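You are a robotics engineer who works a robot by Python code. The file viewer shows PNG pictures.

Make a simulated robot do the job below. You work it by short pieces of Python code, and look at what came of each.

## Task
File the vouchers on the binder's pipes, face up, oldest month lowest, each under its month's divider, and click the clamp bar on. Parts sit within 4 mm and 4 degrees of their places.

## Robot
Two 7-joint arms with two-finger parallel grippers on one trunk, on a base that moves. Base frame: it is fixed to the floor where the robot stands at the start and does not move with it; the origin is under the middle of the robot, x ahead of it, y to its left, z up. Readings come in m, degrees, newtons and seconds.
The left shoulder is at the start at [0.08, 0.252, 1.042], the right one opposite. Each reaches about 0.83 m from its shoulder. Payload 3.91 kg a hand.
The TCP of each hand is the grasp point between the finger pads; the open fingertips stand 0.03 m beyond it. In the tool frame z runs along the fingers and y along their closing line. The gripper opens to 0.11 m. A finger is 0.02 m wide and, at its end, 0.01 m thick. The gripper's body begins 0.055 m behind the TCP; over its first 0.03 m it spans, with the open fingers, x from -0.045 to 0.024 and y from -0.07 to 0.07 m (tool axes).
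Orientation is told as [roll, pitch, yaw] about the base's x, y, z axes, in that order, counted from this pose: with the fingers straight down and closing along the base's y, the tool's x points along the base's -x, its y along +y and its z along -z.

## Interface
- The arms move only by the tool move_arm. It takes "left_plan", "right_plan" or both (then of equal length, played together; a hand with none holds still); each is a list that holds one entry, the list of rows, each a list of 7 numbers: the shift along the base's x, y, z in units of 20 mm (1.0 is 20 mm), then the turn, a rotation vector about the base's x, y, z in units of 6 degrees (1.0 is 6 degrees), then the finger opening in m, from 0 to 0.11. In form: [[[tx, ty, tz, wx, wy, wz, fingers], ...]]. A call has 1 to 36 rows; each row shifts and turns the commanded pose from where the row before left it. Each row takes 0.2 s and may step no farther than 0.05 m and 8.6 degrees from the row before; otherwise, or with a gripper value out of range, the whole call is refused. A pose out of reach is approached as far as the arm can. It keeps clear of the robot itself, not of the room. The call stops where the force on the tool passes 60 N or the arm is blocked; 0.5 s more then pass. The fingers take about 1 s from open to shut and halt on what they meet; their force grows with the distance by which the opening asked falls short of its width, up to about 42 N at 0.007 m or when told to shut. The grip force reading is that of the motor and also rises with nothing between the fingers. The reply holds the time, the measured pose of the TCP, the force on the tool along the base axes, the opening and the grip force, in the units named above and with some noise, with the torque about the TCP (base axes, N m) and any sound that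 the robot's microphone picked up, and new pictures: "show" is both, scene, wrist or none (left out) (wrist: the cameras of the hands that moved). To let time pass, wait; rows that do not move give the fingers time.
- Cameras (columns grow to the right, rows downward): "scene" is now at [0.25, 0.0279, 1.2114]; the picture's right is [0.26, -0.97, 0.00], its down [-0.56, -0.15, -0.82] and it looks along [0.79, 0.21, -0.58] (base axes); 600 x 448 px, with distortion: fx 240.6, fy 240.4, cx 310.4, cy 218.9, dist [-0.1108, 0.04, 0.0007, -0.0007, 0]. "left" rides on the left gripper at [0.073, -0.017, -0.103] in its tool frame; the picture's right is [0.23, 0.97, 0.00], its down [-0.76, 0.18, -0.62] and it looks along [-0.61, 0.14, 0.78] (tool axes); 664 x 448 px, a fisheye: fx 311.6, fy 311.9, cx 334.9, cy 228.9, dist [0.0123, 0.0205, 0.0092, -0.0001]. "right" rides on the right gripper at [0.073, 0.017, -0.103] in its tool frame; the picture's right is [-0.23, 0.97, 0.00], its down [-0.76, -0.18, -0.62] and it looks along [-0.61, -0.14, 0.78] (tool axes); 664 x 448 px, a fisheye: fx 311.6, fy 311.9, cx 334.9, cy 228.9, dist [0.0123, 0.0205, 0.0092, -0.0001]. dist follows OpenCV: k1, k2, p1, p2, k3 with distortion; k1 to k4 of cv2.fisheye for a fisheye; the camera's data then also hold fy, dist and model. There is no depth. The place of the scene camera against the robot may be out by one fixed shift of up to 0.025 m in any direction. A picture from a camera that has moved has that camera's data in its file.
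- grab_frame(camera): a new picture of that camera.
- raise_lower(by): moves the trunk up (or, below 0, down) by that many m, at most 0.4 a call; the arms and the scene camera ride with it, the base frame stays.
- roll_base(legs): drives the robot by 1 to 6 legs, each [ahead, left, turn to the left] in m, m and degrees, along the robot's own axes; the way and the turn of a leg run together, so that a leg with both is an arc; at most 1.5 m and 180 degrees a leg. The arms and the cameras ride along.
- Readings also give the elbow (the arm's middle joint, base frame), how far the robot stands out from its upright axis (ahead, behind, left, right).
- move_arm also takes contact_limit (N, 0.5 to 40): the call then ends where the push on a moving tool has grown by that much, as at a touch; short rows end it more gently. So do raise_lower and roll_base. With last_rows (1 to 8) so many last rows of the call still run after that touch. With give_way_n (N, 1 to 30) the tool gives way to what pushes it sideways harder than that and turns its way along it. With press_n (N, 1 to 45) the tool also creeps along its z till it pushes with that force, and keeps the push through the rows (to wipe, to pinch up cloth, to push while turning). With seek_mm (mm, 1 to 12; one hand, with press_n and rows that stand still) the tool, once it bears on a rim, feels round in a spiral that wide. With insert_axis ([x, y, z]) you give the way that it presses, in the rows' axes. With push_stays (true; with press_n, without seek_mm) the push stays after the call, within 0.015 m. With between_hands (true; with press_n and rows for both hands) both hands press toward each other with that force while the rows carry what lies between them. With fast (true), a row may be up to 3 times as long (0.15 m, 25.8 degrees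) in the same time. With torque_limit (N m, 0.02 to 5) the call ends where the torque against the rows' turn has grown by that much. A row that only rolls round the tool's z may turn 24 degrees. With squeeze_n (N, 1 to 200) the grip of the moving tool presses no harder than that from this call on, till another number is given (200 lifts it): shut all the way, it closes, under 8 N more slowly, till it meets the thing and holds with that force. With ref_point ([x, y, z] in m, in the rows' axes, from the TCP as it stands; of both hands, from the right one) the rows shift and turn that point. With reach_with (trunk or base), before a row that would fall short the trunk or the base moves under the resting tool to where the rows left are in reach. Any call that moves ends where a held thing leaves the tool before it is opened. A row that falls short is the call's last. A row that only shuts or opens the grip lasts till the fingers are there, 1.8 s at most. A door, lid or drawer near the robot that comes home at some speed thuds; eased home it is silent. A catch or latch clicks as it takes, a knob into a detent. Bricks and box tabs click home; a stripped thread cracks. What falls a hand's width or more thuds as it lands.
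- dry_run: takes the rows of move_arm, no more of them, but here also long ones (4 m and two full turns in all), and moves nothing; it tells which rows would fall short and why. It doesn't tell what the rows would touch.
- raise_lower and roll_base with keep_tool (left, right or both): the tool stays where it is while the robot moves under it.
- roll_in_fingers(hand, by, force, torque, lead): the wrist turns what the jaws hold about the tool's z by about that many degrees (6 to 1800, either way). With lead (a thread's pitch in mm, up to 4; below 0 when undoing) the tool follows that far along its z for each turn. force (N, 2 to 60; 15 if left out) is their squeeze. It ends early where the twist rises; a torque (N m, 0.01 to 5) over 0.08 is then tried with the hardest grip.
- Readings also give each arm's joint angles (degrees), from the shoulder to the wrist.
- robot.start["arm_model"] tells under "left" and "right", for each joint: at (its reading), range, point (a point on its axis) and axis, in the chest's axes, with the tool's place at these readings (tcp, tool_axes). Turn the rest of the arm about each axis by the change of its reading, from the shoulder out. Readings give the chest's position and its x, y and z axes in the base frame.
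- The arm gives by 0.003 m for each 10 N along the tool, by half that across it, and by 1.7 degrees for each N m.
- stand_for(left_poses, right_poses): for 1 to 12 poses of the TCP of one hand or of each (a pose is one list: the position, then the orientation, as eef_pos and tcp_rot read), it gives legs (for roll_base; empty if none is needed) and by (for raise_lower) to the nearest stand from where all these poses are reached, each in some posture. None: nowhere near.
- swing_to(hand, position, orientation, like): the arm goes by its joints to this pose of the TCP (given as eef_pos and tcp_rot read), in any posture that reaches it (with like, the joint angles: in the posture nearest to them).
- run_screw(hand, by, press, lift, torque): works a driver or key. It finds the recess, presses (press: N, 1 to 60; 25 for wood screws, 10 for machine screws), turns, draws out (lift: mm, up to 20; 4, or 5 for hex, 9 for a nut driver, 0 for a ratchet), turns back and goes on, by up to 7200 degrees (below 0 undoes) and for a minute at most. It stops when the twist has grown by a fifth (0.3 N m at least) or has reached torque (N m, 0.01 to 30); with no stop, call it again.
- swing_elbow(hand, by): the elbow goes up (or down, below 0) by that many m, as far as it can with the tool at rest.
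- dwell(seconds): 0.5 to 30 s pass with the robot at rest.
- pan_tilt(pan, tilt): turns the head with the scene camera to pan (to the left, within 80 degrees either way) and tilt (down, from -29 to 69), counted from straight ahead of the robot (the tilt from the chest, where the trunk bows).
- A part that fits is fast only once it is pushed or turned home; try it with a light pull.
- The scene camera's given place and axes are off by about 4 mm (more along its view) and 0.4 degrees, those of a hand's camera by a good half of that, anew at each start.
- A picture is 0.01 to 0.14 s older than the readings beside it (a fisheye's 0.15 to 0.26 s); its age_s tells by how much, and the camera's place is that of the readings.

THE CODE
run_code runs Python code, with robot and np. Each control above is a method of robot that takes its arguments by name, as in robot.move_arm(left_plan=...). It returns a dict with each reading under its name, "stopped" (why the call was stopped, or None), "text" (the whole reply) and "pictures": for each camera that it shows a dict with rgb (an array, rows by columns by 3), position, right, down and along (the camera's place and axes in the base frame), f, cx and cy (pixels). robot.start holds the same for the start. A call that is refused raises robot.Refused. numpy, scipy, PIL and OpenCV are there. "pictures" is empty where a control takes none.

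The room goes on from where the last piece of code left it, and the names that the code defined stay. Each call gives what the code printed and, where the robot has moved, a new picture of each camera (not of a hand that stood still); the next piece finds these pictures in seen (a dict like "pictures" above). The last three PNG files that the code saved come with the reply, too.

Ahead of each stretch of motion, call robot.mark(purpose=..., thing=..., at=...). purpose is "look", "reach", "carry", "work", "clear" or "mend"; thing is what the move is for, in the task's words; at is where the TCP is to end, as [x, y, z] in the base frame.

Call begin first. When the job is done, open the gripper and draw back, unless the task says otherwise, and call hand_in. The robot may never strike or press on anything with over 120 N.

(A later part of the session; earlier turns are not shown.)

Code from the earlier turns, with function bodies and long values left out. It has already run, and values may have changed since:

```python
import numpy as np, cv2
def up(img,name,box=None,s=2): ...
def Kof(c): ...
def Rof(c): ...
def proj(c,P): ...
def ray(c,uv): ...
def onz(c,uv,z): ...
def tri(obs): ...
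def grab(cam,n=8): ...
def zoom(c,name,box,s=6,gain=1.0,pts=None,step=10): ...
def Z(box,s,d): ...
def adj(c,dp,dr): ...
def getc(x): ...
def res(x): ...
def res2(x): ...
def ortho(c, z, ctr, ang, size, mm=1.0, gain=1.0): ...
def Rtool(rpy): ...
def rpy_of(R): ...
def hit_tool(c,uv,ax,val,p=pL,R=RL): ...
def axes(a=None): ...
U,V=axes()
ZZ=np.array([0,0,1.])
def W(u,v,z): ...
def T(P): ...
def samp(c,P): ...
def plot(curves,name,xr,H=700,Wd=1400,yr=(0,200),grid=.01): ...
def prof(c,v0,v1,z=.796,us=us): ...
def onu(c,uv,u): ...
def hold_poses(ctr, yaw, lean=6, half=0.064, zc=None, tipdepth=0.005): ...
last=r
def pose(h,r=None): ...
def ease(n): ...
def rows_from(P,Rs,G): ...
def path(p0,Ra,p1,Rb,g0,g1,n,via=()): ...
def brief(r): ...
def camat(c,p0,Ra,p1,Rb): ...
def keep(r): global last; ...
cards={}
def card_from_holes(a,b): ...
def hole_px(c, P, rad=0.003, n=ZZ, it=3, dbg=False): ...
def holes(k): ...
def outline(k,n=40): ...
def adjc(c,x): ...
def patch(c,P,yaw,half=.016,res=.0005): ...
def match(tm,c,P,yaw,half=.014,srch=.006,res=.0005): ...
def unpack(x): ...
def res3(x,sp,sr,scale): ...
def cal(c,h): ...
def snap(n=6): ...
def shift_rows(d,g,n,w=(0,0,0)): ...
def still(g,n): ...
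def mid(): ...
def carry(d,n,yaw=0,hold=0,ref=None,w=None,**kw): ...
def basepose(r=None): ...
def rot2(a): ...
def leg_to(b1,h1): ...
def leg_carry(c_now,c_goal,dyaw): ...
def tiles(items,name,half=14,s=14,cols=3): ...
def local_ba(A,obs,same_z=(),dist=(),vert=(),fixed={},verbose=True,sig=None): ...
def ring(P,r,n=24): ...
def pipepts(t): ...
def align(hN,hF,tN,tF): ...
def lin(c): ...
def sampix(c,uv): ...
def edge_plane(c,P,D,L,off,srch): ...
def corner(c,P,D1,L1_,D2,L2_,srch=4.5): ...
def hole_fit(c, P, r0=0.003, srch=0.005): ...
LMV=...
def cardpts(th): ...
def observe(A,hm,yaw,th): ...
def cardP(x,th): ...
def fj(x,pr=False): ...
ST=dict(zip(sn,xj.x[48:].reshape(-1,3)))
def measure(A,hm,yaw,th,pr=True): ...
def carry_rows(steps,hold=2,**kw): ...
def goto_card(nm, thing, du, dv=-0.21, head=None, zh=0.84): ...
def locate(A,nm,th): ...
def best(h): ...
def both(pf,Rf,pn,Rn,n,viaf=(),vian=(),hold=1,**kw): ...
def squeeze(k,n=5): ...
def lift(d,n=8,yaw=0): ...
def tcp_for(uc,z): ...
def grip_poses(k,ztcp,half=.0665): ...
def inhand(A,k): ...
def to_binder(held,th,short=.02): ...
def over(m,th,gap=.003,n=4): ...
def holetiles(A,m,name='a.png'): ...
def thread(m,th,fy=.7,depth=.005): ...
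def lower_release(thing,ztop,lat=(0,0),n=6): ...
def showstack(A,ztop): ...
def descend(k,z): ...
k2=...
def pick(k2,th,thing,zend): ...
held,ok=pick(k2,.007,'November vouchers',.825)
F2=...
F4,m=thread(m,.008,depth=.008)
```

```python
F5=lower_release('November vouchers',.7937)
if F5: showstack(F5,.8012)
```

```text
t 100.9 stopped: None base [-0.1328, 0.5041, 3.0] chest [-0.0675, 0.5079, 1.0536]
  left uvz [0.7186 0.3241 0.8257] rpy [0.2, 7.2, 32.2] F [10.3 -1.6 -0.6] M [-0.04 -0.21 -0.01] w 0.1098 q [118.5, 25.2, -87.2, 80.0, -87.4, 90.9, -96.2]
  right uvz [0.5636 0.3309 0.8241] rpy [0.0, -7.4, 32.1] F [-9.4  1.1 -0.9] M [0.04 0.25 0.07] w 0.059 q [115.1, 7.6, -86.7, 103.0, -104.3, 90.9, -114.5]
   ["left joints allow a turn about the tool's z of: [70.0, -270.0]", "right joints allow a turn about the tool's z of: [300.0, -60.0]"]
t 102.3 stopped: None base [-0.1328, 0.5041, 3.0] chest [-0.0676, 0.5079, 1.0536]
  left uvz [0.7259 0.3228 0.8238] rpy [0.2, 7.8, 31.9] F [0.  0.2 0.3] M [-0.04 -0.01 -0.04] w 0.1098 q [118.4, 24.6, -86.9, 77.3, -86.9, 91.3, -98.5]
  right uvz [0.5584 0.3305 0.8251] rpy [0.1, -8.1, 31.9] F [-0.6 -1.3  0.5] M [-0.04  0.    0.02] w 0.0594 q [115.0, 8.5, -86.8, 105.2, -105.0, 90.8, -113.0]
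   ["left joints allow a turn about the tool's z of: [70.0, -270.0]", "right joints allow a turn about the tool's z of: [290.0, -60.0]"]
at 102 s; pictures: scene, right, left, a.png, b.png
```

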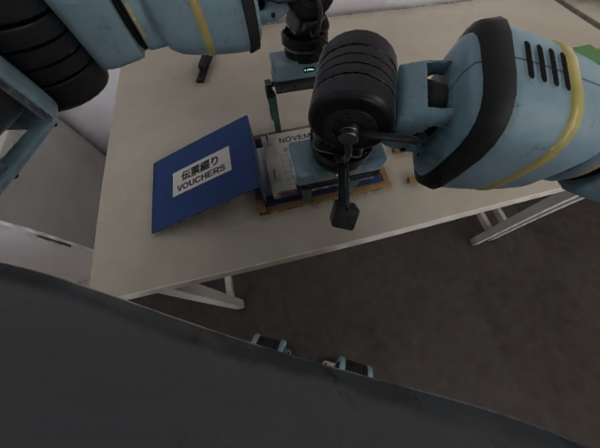

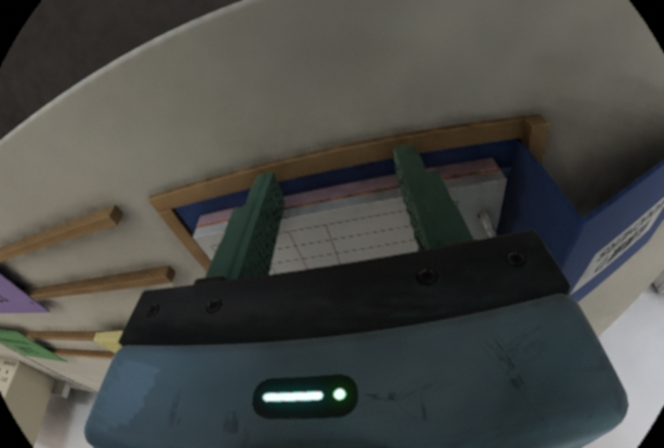

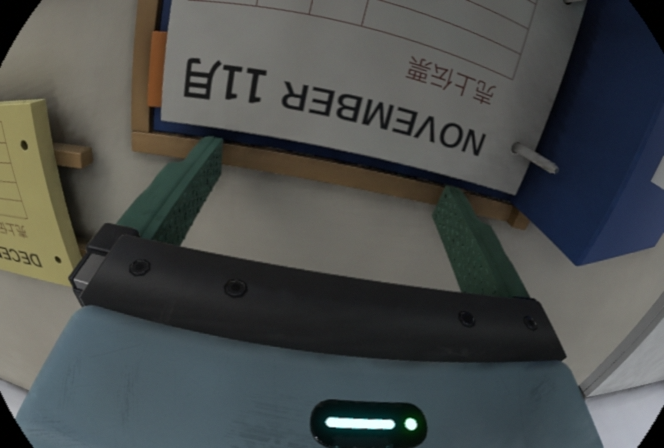

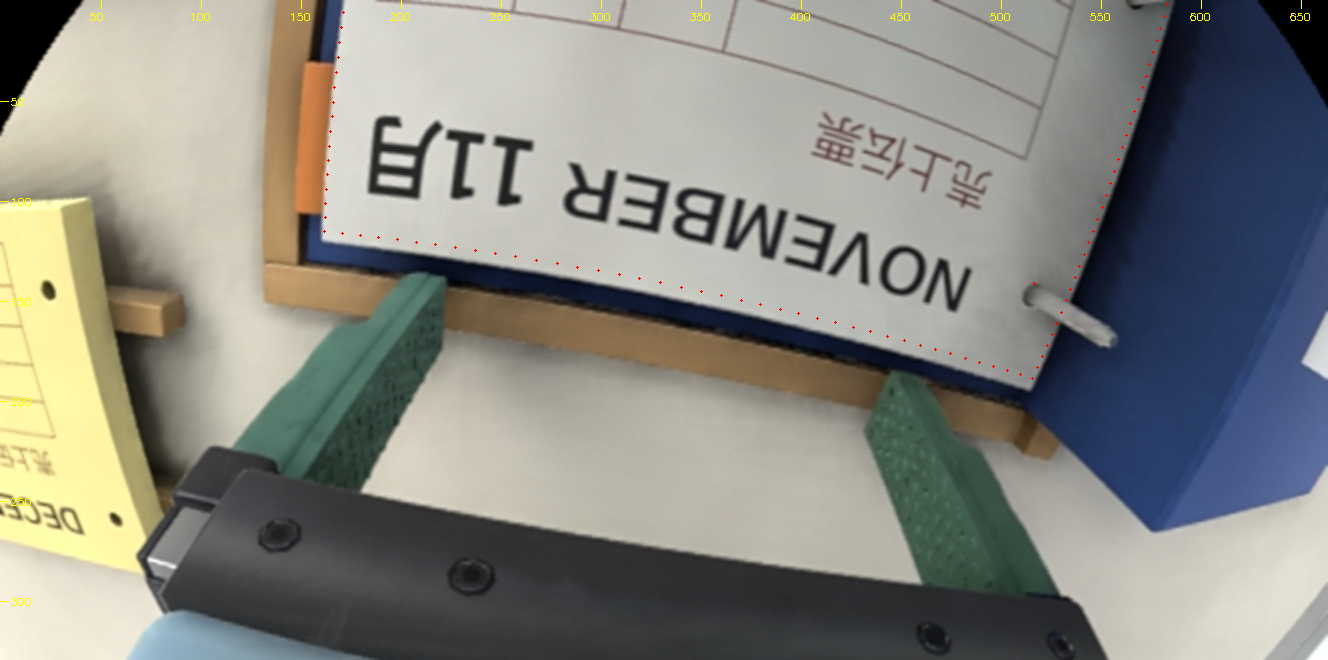

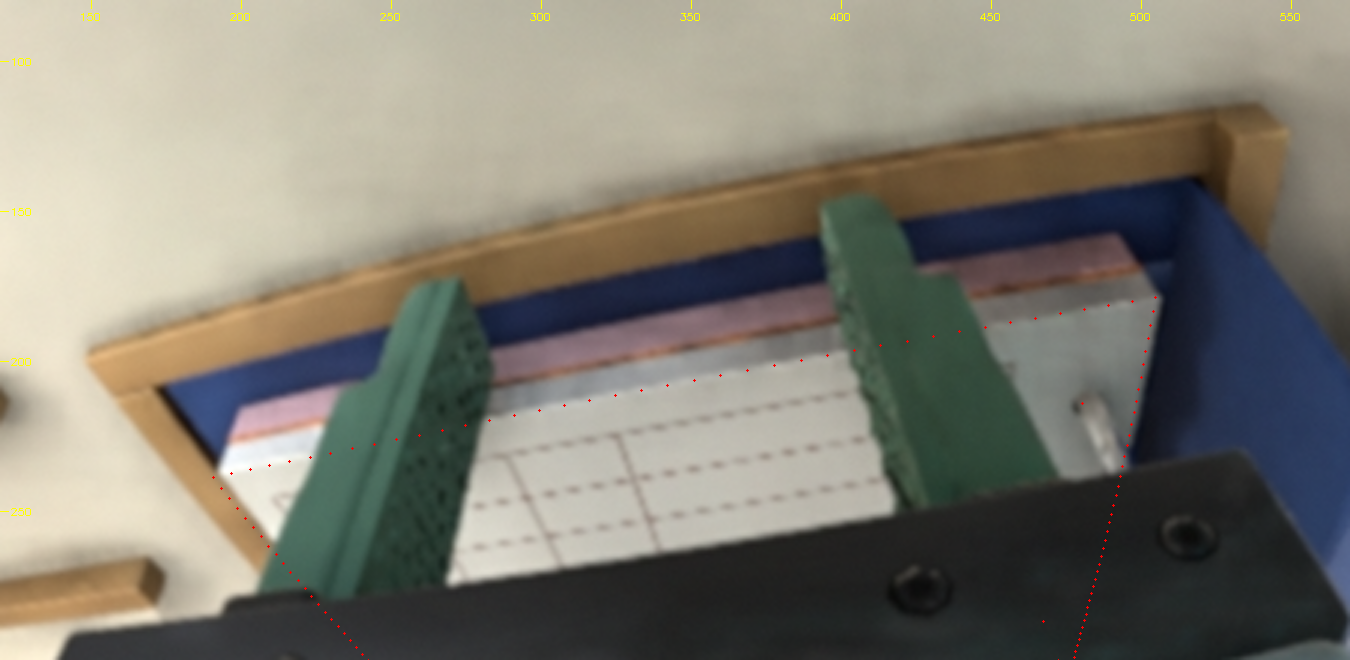

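```python
goto_card('green','November divider',.515,-.225)
G0=snap();k=locate(G0,'green',.001);cards['green']=k
if not last['stopped']:
    descend(k,.8145);G1=snap();k2=locate(G1,'green',.001)
```

```text
t 103.9 stopped: None base [-0.1328, 0.5041, 3.0] chest [-0.0677, 0.508, 1.0536]
  left uvz [0.7684 0.296  0.8631] rpy [-0.3, 8.0, 31.3] F [-0.2 -0.2 -0.6] M [0.04 0.03 0.01] w 0.1098 q [122.1, 16.7, -85.3, 59.0, -85.6, 95.5, -109.0]
  right uvz [0.5986 0.3039 0.8623] rpy [-0.4, -7.9, 31.5] F [-0.1  0.9  0.1] M [ 0.03 -0.02 -0.02] w 0.0594 q [118.9, 8.0, -83.4, 96.0, -100.9, 92.6, -121.4]
   ["left joints allow a turn about the tool's z of: [60.0, -280.0]", "right joints allow a turn about the tool's z of: [300.0, -50.0]"]
  aim [0.7703 0.294  0.8634] [0.5997 0.3044 0.8634] got [0.7684 0.2951 0.8632] [0.5986 0.3042 0.8629]
t 109.0 stopped: None base [0.2976, -0.002, 0.5] chest [0.3635, 0.0014, 1.0526]
  left uvz [ 0.8552 -0.3856  0.8648] rpy [-0.3, 8.1, 28.9] F [ 1.  -0.1  0.2] M [-0.03  0.02 -0.01] w 0.1098 q [122.1, 16.8, -85.3, 59.2, -85.6, 95.4, -108.9]
  right uvz [ 0.6868 -0.3706  0.8637] rpy [-0.4, -8.0, 29.0] F [0.3 0.4 0. ] M [-0.03  0.03  0.02] w 0.0594 q [118.9, 8.0, -83.4, 96.1, -100.9, 92.6, -121.3]
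base [ 0.2549 -0.1597  0.    ] 0.6073732504176257 aim [ 0.2566 -0.1483  0.    ] 0.0
  left ['hN', 'hF'] max res 0.05 [ 0.4 -0.8 -0.3]
  right ['hN', 'cNL'] max res 0.26 [-0.2  0.2  0.3]
  scene ['hF', 'cFL'] max res 0.15 [-0.1  0.5  0. ]
green was [ 0.7716 -0.3733  0.7927] 28.311826124557143 now [ 0.7711 -0.3723  0.7933] 28.16470602363007 cost 2.0678691150916864
t 110.5 stopped: None base [0.2977, -0.0022, 0.5] chest [0.3622, 0.0015, 1.0529]
  left uvz [ 0.8521 -0.3832  0.8132] rpy [-0.1, 8.0, 28.4] F [ 0.4  0.8 -0.6] M [0.01 0.   0.07] w 0.1098 q [117.8, 17.6, -86.7, 60.9, -87.9, 91.2, -109.1]
  right uvz [ 0.6906 -0.3632  0.8123] rpy [0.0, -7.9, 28.4] F [-0.7  0.9 -0.7] M [-0.02 -0.01  0.  ] w 0.0594 q [114.6, 6.8, -87.1, 94.2, -105.4, 88.3, -120.9]
   ["left joints allow a turn about the tool's z of: [60.0, -280.0]", "right joints allow a turn about the tool's z of: [300.0, -50.0]"]
  aim [ 0.8512 -0.382   0.8145] [ 0.6911 -0.3627  0.8145] got [ 0.8517 -0.3826  0.813 ] [ 0.6909 -0.3629  0.8127]
  left ['hF', 'cFL', 'cFR'] max res 0.05 [ 0.5 -0.1  0.5]
  right ['hN', 'cNL'] max res 0.23 [-0.1  0.3 -0.2]
  scene ['hN', 'cFL'] max res 0.26 [-0.4 -0.3 -0.3]
green was [ 0.7711 -0.3723  0.7933] 28.16470602363007 now [ 0.7715 -0.3728  0.792 ] 28.329339207613366 cost 2.488377000936999
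at 111 s; pictures: scene, right, left
```

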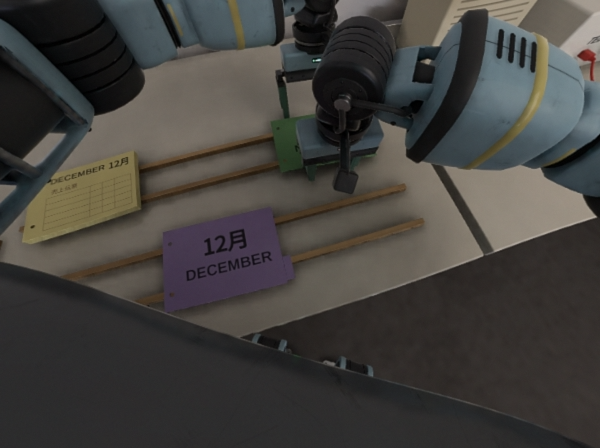

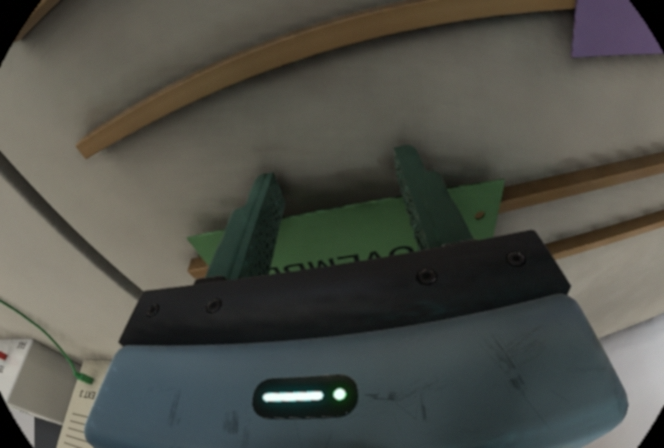

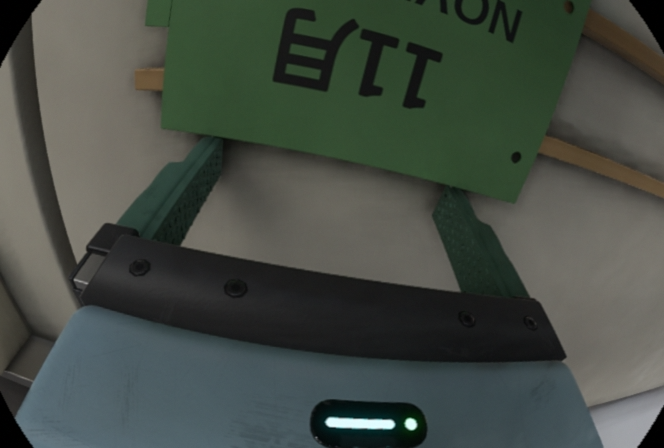

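```python
def pick(k2,th,thing,zend,up_=.064):
    squeeze(k2)
    A=snap();cards['held']=k2;held=locate(A,'held',th);i0=inhand(A,held)
    robot.mark(purpose="carry",thing=thing,at=[float(x) for x in W(.718,.324,zend)])
    carry([0,0,up_],10,hold=1);held['c']=held['c']+up_*ZZ;A=snap();di=inhand(A,held)-i0;print('slip px',di)
    cards['held']=held;held=locate(A,'held',th)
    return held,(not last['stopped']) and np.abs(di).max()<2 and T(np.array(last['left_contact_force']))[0]>7
held,ok=pick(k2,.001,'November divider',.832);print(ok)
if ok: G2,m=to_binder(held,.001,short=.035)
```

```text
gaps 0.0029372489493545845 0.0034149567453166663
t 111.2 stopped: None base [0.2977, -0.0022, 0.5] chest [0.3622, 0.0013, 1.0529]
  left uvz [ 0.8497 -0.3826  0.8139] rpy [-0.2, 8.0, 28.4] F [-0.7  0.7 -0.4] M [ 0.01 -0.01  0.  ] w 0.1098 q [117.7, 17.9, -86.7, 61.8, -87.9, 91.1, -108.4]
  right uvz [ 0.6933 -0.364   0.8138] rpy [0.0, -8.0, 28.4] F [0.4 0.6 0.1] M [ 0.01 -0.01  0.02] w 0.0594 q [114.7, 6.7, -87.0, 93.8, -105.3, 88.3, -121.2]
   ["left joints allow a turn about the tool's z of: [60.0, -280.0]", "right joints allow a turn about the tool's z of: [310.0, -50.0]"]
t 112.4 stopped: None base [0.2977, -0.0022, 0.5] chest [0.3621, 0.0014, 1.0529]
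  left uvz [ 0.8481 -0.3814  0.8144] rpy [-0.1, 7.4, 28.4] F [ 9.9 -1.   0. ] M [-0.04 -0.2   0.  ] w 0.1098 q [117.8, 18.5, -86.7, 63.3, -88.3, 90.9, -107.5]
  right uvz [ 0.6961 -0.3627  0.8121] rpy [0.2, -7.3, 28.5] F [-9.4  0.5  1.2] M [ 0.07  0.19 -0.01] w 0.0594 q [114.7, 6.2, -87.0, 92.6, -104.7, 88.4, -121.9]
   ["left joints allow a turn about the tool's z of: [60.0, -280.0]", "right joints allow a turn about the tool's z of: [310.0, -50.0]"]
  left ['hN', 'hF', 'cFL', 'cFR'] max res 0.38 [-0. -0. -0.]
  scene ['hF', 'cFL'] max res 0.04 [0. 0. 0.]
held was [ 0.7715 -0.3728  0.792 ] 28.329339207613366 now [ 0.771  -0.3723  0.7937] 28.351942258797703 cost 3.74428508066259
t 114.8 stopped: None base [0.2977, -0.0022, 0.5] chest [0.3622, 0.0013, 1.0529]
  left uvz [ 0.8477 -0.3809  0.8775] rpy [-0.1, 7.5, 28.3] F [11.1 -1.5  0. ] M [ 0.07 -0.27  0.05] w 0.1098 q [123.0, 18.4, -84.4, 63.5, -85.6, 96.7, -106.6]
  right uvz [ 0.6954 -0.3631  0.8754] rpy [0.2, -7.3, 28.5] F [-10.8   0.3  -0.5] M [-0.06  0.25 -0.09] w 0.0594 q [120.2, 5.8, -82.4, 92.9, -99.1, 93.5, -121.7]
   ["left joints allow a turn about the tool's z of: [60.0, -280.0]", "right joints allow a turn about the tool's z of: [300.0, -50.0]"]
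slip px [-0.6085  0.165  -1.122  -1.182 ]
  left ['hN', 'hF', 'cFL', 'cFR'] max res 0.64 [-0.9 -0.2 -0.6]
  right ['cNL'] max res 0.02 [0.5 0.2 0.4]
  scene ['hN', 'hF', 'cFL'] max res 0.20 [ 0.2 -0.   0.1]
held was [ 0.771  -0.3723  0.8577] 28.351942258797703 now [ 0.7712 -0.3724  0.8565] 28.294344593362222 cost 4.935026375422314
True
base goal (u,v) [0.1091 0.4688] heading 4.607299143930465
t 135.2 stopped: None base [-0.1532, 0.436, 5.4] chest [-0.0892, 0.4426, 1.0526]
  left uvz [0.714  0.2796 0.8782] rpy [-0.3, 7.5, 33.0] F [ 9.5  0.4 -0.8] M [-0.04 -0.19  0.  ] w 0.1098 q [123.0, 18.5, -84.4, 63.5, -85.6, 96.7, -106.6]
  right uvz [0.5609 0.2851 0.8762] rpy [-0.1, -7.4, 33.1] F [-9.8 -0.1 -0.1] M [ 0.02  0.19 -0.1 ] w 0.0594 q [120.2, 5.8, -82.4, 92.9, -99.1, 93.5, -121.7]
expected [0.6366 0.3594 0.8565] 33.017329536594126
hole dropped scene hN 0.0022583122190329707 0.0002849231522243676
  left ['labA', 'labB', 'labC', 'cvF', 'hN', 'hF', 'cFL'] max res 1.22 [-1.2 -1.5  0.1]
  right ['labA', 'labB', 'labC', 'labD', 'cvF', 'hN'] max res 0.28 [ 0.8 -2.1 -1.2]
  scene ['labA', 'labB', 'labC', 'labD', 'cvF', 'plN', 'hF', 'cFL'] max res 2.39 [-0.6 -1.5  1. ]
  cost 27.3 holes mid [0.6346 0.3596 0.8561] tilt,yaw [ 0.5818 -0.1202 32.9318]
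hole errors mm (u,v,z) [ -5.5769 -46.948   22.2678] [ -5.5852 -46.0449  22.4529] dyaw -0.6468356129039918 shift [ 4.7085 46.4694  0.    ]
{'hm': array([0.3454, 0.6425, 0.8561]), 'yaw': np.float64(32.93176908602689), 'd': array([-0.0208,  0.0418]), 'dy': np.float64(-0.6468356129039918), 'tilt': array([ 0.5818, -0.1202]), 'gap': np.float64(0.021360367862729324)}
at 135 s; pictures: scene, right, left
```

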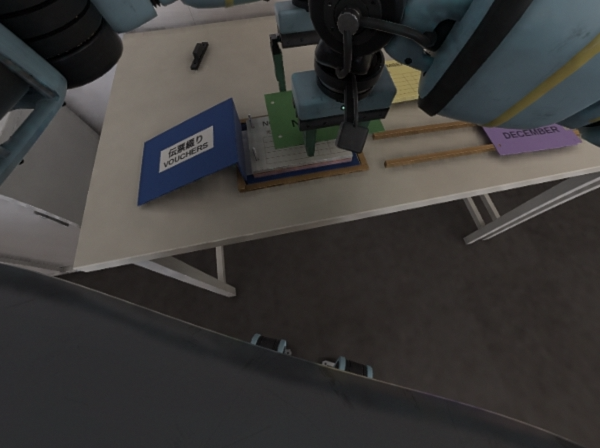

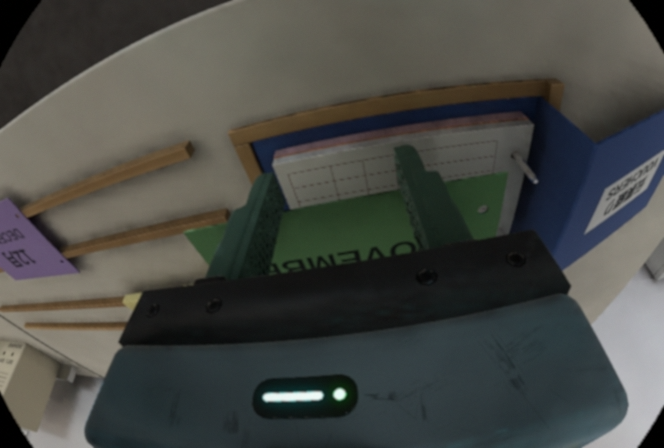

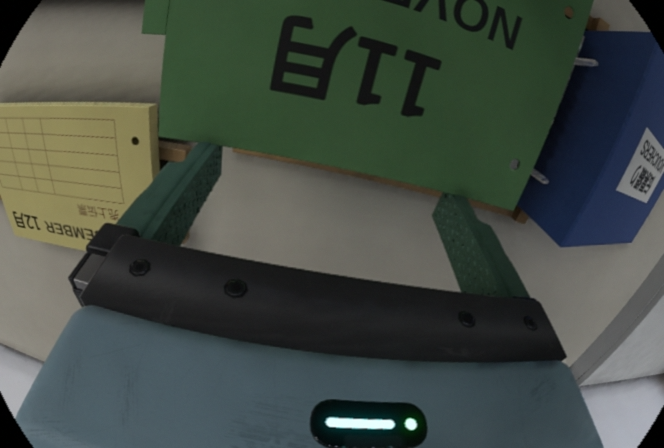

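```python
for h in LMV: LMV[h]=[k_ for k_ in LMV[h] if k_!='plN']
m=measure(G2,m['hm'],m['yaw'],.001)
G3,m=over(m,.001,gap=.0045,n=12);holetiles(G3,m)
```

```text
hole dropped scene hN 0.0022534288759171284 0.00027970191987234153
  left ['labA', 'labB', 'labC', 'cvF', 'hN', 'hF', 'cFL'] max res 1.30 [-1.2 -1.3  0.1]
  right ['labA', 'labB', 'labC', 'labD', 'cvF', 'hN'] max res 0.26 [ 0.8 -1.9 -1.3]
  scene ['labA', 'labB', 'labC', 'labD', 'cvF', 'hF', 'cFL'] max res 0.30 [-0.3 -1.1  0.6]
  cost 19.4 holes mid [0.6347 0.3598 0.8561] tilt,yaw [ 0.6004 -0.1074 32.9898]
hole errors mm (u,v,z) [ -5.5013 -46.8281  22.2281] [ -5.5106 -45.8438  22.3965] dyaw -0.704927840998046 shift [ 4.553  46.3078  0.    ]
t 138.0 stopped: None base [-0.153, 0.4357, 5.4] chest [-0.0896, 0.4419, 1.0525]
  left uvz [0.718  0.3232 0.86  ] rpy [-0.5, 7.3, 32.4] F [ 9.9 -1.2  0.1] M [-0.02 -0.21 -0.03] w 0.1098 q [121.0, 26.7, -84.4, 72.7, -86.3, 95.4, -106.6]
  right uvz [0.5662 0.331  0.8605] rpy [0.0, -7.5, 32.5] F [-9.4  1.   0.3] M [ 0.11  0.24 -0.01] w 0.0594 q [119.2, -1.3, -84.3, 88.7, -101.1, 92.3, -118.0]
   ["left joints allow a turn about the tool's z of: [60.0, -280.0]", "right joints allow a turn about the tool's z of: [300.0, -50.0]"]
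hole dropped scene hF 0.0021269139986393204 0.0006395314173046836
  left ['labA', 'labB', 'labC', 'cvF', 'hN', 'hF', 'cFR'] max res 0.81 [ 0.5  0.3 -0.9]
  right ['labA', 'labB', 'labC', 'labD', 'cvF', 'hN'] max res 0.25 [ 1.   0.7 -0.1]
  scene ['labA', 'labB', 'labC', 'labD', 'cvF', 'hN'] max res 0.22 [-0.1 -0.9  0.7]
  cost 8.5 holes mid [0.6405 0.4055 0.84  ] tilt,yaw [-0.1247 -0.3612 32.2872]
hole errors mm (u,v,z) [ 0.3487 -0.5989  6.0121] [ 0.3454 -0.5943  6.5231] dyaw -0.0032826224913620194 shift [-0.3515  0.5965  0.    ]
gap 0.0052675974000035986
at 138 s; pictures: scene, right, left, a.png
```

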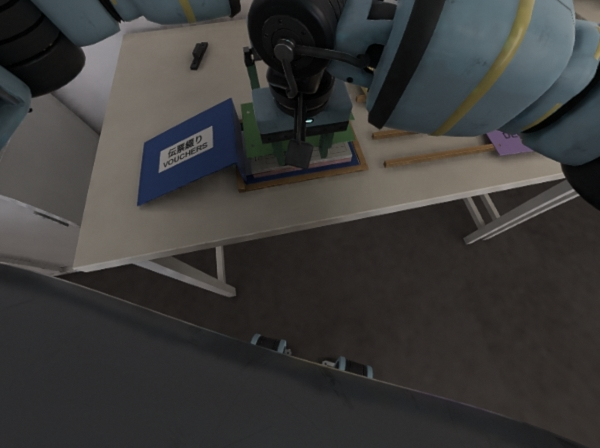

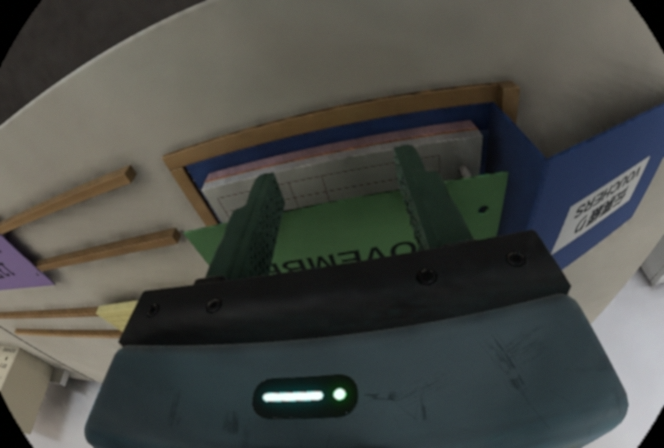

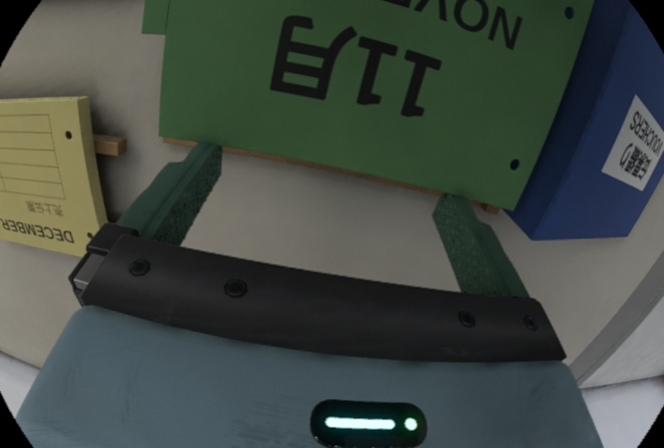

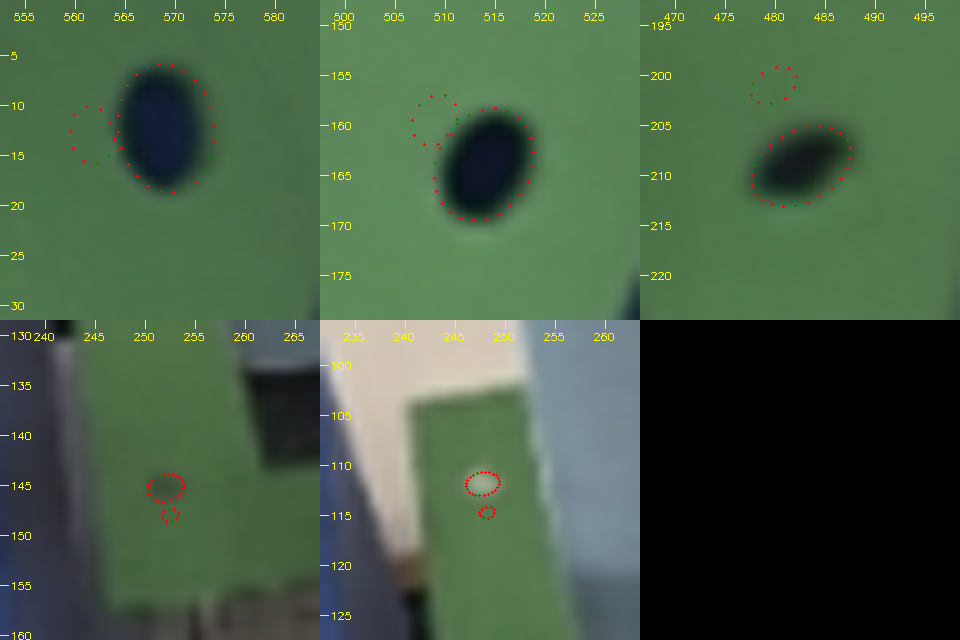

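```python
G4,m=thread(m,.001,depth=.005)
```

```text
t 140.2 stopped: None base [-0.153, 0.4357, 5.4] chest [-0.0895, 0.4418, 1.0525]
  left uvz [0.7176 0.3244 0.8504] rpy [-0.2, 7.4, 32.5] F [10.6  0.4  0. ] M [-0.07 -0.23 -0.09] w 0.1098 q [120.1, 27.0, -84.7, 73.0, -86.8, 94.6, -106.6]
  right uvz [0.5643 0.3321 0.8485] rpy [0.1, -7.5, 32.5] F [-10.2  -1.    0. ] M [ 0.09  0.18 -0.01] w 0.0594 q [118.3, -1.4, -85.1, 88.8, -101.9, 91.5, -117.8]
   ["left joints allow a turn about the tool's z of: [60.0, -280.0]", "right joints allow a turn about the tool's z of: [300.0, -50.0]"]
  mean [10.3275 -0.0393 -0.11  ] [-10.3241  -0.1992  -0.21  ]
hole dropped left hN 0.002329033814044929 0.0006103401796026757
hole dropped right hN 0.0018000000000000006 0.0
hole dropped scene hF 0.0022198176520848672 0.00044219990835592753
  left ['labA', 'labB', 'labC', 'cvF', 'hF', 'cFL'] max res 0.22 [-1.  -1.5  0.2]
  right ['labA', 'labB', 'labC', 'labD', 'cvF'] max res 0.33 [1.7 0.8 0.8]
  scene ['labA', 'labB', 'labC', 'labD', 'cvF', 'hN', 'cFL'] max res 0.20 [-0.4 -0.8  0.6]
  cost 6.3 holes mid [0.6396 0.4062 0.8309] tilt,yaw [ 0.1771 -0.0394 32.4895]
hole errors mm (u,v,z) [-0.5476 -0.0307 -2.9211] [-0.5502  0.2558 -2.8579] dyaw -0.2051675073121686 shift [ 0.2696 -0.1167  0.    ]
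at 140 s; pictures: scene, right, left, a.png
```

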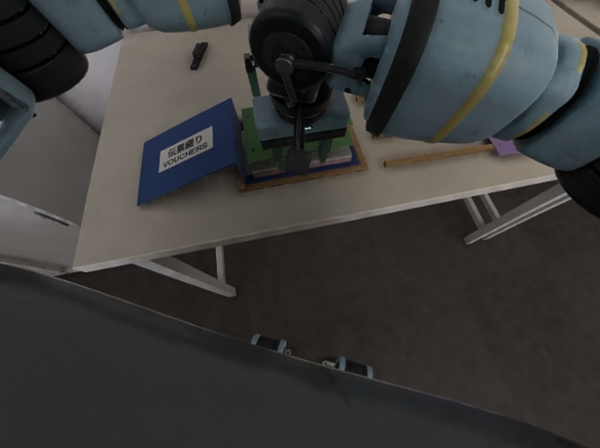

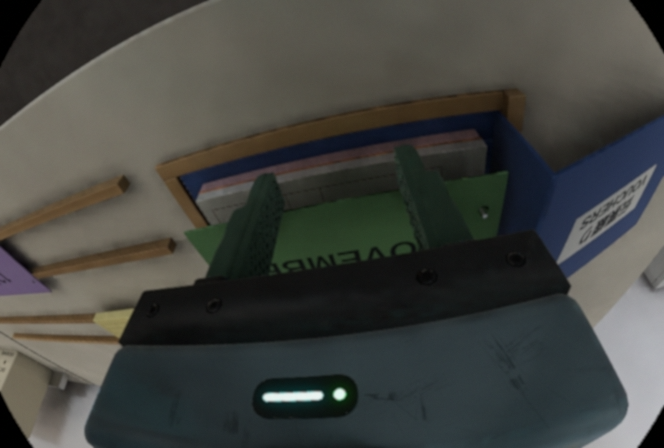

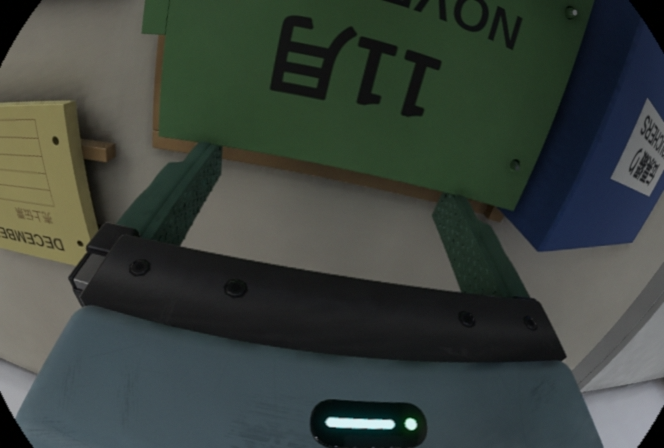

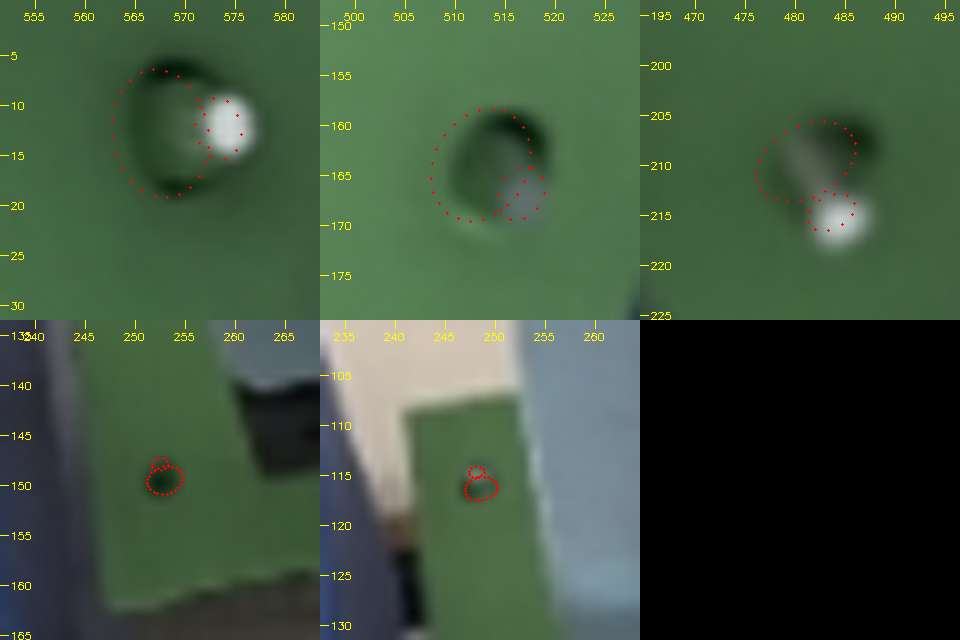

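```python
G5=lower_release('November divider',.8012,lat=(.0003,0),n=5)
if G5: showstack(G5,.8024)
```

```text
t 141.7 stopped: None base [-0.153, 0.4357, 5.4] chest [-0.0895, 0.4418, 1.0525]
  left uvz [0.7174 0.3246 0.8336] rpy [-0.2, 7.4, 32.3] F [8.9 1.2 0.2] M [-0.05 -0.17 -0.11] w 0.1098 q [118.6, 26.7, -85.2, 72.5, -87.8, 93.1, -107.2]
  right uvz [0.5652 0.3316 0.8324] rpy [-0.1, -7.4, 32.3] F [-9.4 -0.9 -0.1] M [ 0.08  0.19 -0.03] w 0.0594 q [116.8, -1.3, -86.5, 88.6, -103.4, 90.0, -117.8]
   ["left joints allow a turn about the tool's z of: [60.0, -280.0]", "right joints allow a turn about the tool's z of: [300.0, -50.0]"]
t 143.1 stopped: None base [-0.153, 0.4357, 5.4] chest [-0.0895, 0.4418, 1.0525]
  left uvz [0.725  0.3231 0.833 ] rpy [-0.1, 8.1, 32.4] F [-0.3 -0.1  0.5] M [-0.03 -0.01 -0.03] w 0.1098 q [118.6, 25.7, -85.2, 69.5, -87.5, 93.5, -109.0]
  right uvz [0.5558 0.3308 0.8323] rpy [-0.2, -8.1, 32.3] F [ 0.3 -0.6  0.3] M [-0.02 -0.05  0.  ] w 0.0594 q [116.8, -0.2, -86.6, 91.6, -103.9, 90.2, -115.8]
   ["left joints allow a turn about the tool's z of: [60.0, -280.0]", "right joints allow a turn about the tool's z of: [300.0, -50.0]"]
at 143 s; pictures: scene, right, left, a.png, b.png
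```

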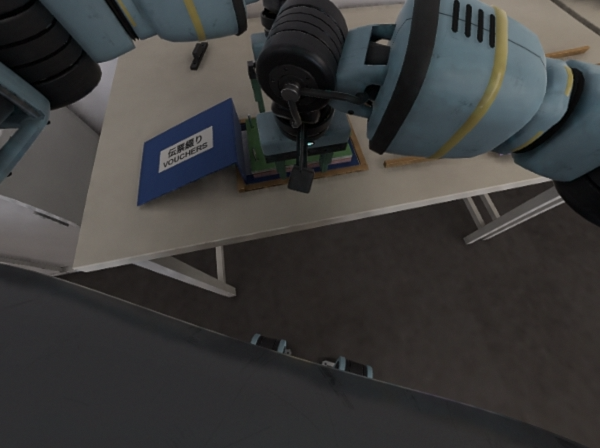

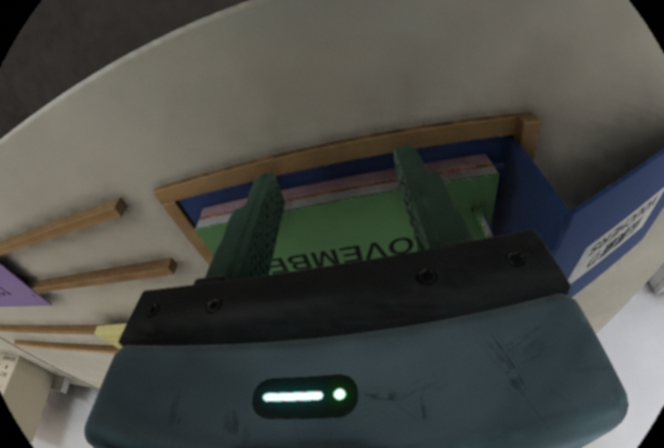

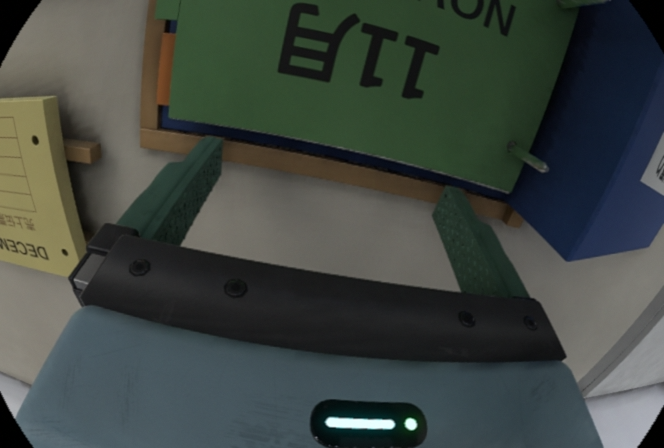

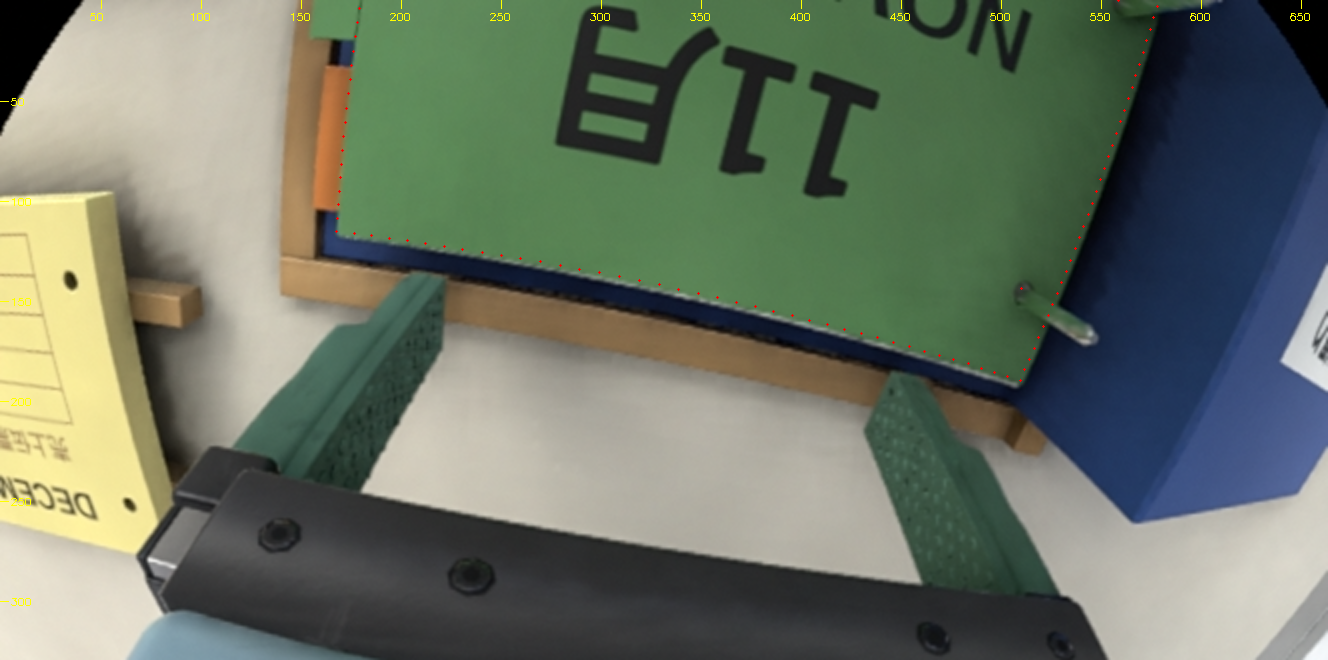

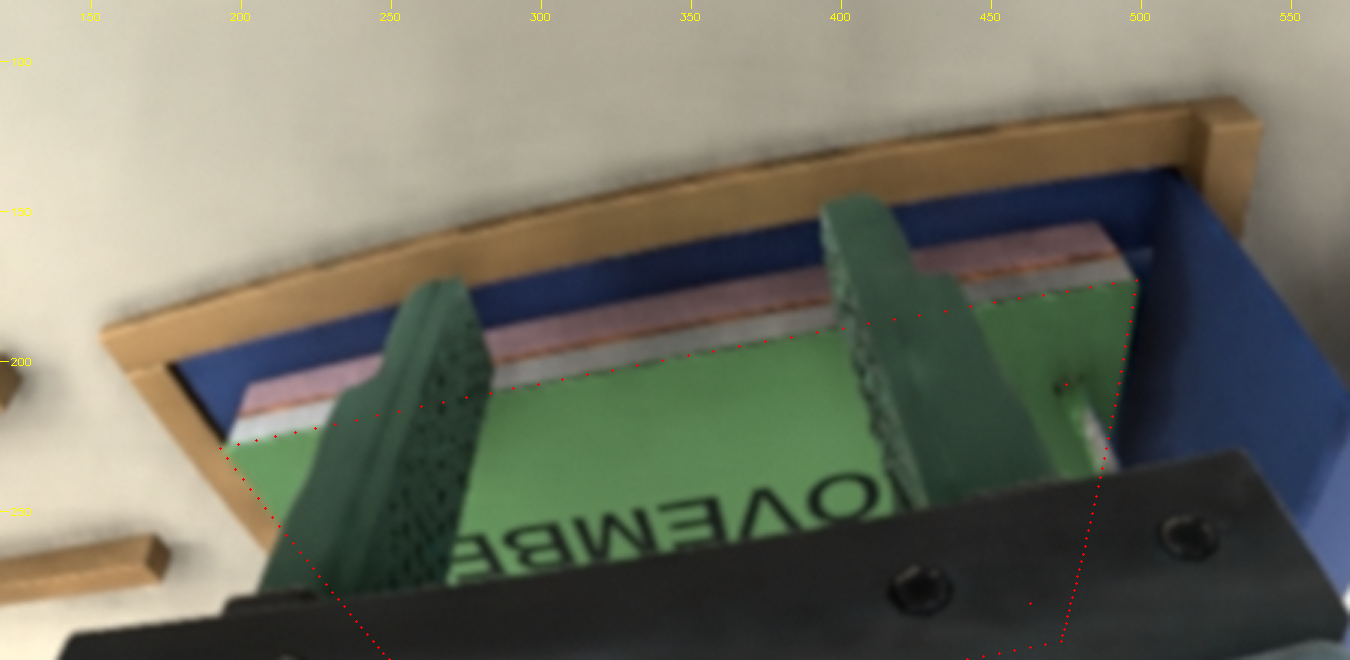

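```python
goto_card('yellow','December vouchers',.525,-.175)
H0=snap();k=locate(H0,'yellow',.011);cards['yellow']=k
if not last['stopped']:
    descend(k,.8175);H1=snap();k2=locate(H1,'yellow',.011)
```

```text
t 144.8 stopped: None base [-0.1531, 0.4358, 5.4] chest [-0.0896, 0.442, 1.0525]
  left uvz [0.7106 0.2569 0.8656] rpy [0.3, 7.9, 34.3] F [ 0.6 -0.2  0.1] M [-0.02 -0.01  0.02] w 0.1098 q [121.8, 14.2, -84.2, 58.1, -86.7, 96.3, -106.6]
  right uvz [0.5382 0.2613 0.863 ] rpy [0.2, -8.0, 34.5] F [ 0.6  0.1 -0.8] M [-0.02 -0.02  0.03] w 0.0594 q [118.9, 11.8, -83.3, 100.3, -100.0, 92.1, -121.6]
   ["left joints allow a turn about the tool's z of: [60.0, -280.0]", "right joints allow a turn about the tool's z of: [300.0, -50.0]"]
  aim [0.7089 0.2591 0.8634] [0.5379 0.2601 0.8634] got [0.7108 0.2573 0.8652] [0.5383 0.2615 0.8636]
t 146.9 stopped: None base [0.0775, 0.3365, 7.5] chest [0.1402, 0.3445, 1.0521]
  left uvz [0.8581 0.0702 0.8646] rpy [0.4, 7.8, 36.2] F [0.8 0.5 0.1] M [ 0.03  0.01 -0.03] w 0.1098 q [121.8, 14.2, -84.2, 58.2, -86.7, 96.3, -106.6]
  right uvz [0.6863 0.0683 0.8629] rpy [0.2, -7.8, 36.3] F [ 0.3 -0.1 -0.4] M [-0.01 -0.02  0.02] w 0.0594 q [118.9, 11.8, -83.4, 100.4, -100.1, 92.2, -121.5]
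base [0.2454 0.2433 0.    ] 7.169076896996286 aim [0.2464 0.2414 0.    ] 7.0
  left ['hF', 'cFL', 'cFR'] max res 0.02 [-0.4  0.3 -0.1]
  right ['hN'] max res 0.02 [ 1.  -0.2  0.2]
  scene ['hN', 'hF'] max res 0.12 [-0.3 -0.1 -0.1]
yellow was [0.7714 0.0664 0.8041] 36.232206114530506 now [0.7717 0.0661 0.8017] 36.09806883140334 cost 0.8834444639037968
t 148.6 stopped: None base [0.0779, 0.3364, 7.5] chest [0.1403, 0.3444, 1.0521]
  left uvz [0.8501 0.067  0.8174] rpy [-0.1, 8.0, 36.1] F [ 0.6 -1.2 -0.2] M [-0.02 -0.02 -0.01] w 0.1098 q [117.6, 14.5, -85.4, 59.7, -88.7, 91.8, -105.9]
  right uvz [0.6928 0.0624 0.8175] rpy [0.2, -7.9, 36.3] F [ 0.6 -0.2 -0.4] M [ 0.01  0.02 -0.01] w 0.0594 q [115.0, 12.0, -86.7, 98.6, -104.4, 88.3, -123.0]
   ["left joints allow a turn about the tool's z of: [60.0, -280.0]", "right joints allow a turn about the tool's z of: [310.0, -50.0]"]
  aim [0.8523 0.0676 0.8175] [0.6911 0.0646 0.8175] got [0.8514 0.0675 0.8178] [0.6926 0.0629 0.8175]
  left ['hF', 'cFL', 'cFR'] max res 0.29 [-0.1 -0.4 -0.6]
  right ['hN'] max res 0.02 [0.2 0.4 0.6]
  scene ['hN', 'hF'] max res 0.10 [-0. -0. -0.]
yellow was [0.7717 0.0661 0.8017] 36.09806883140334 now [0.7713 0.0663 0.8033] 36.142942267654234 cost 1.744398924860048
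at 149 s; pictures: scene, right, left
```

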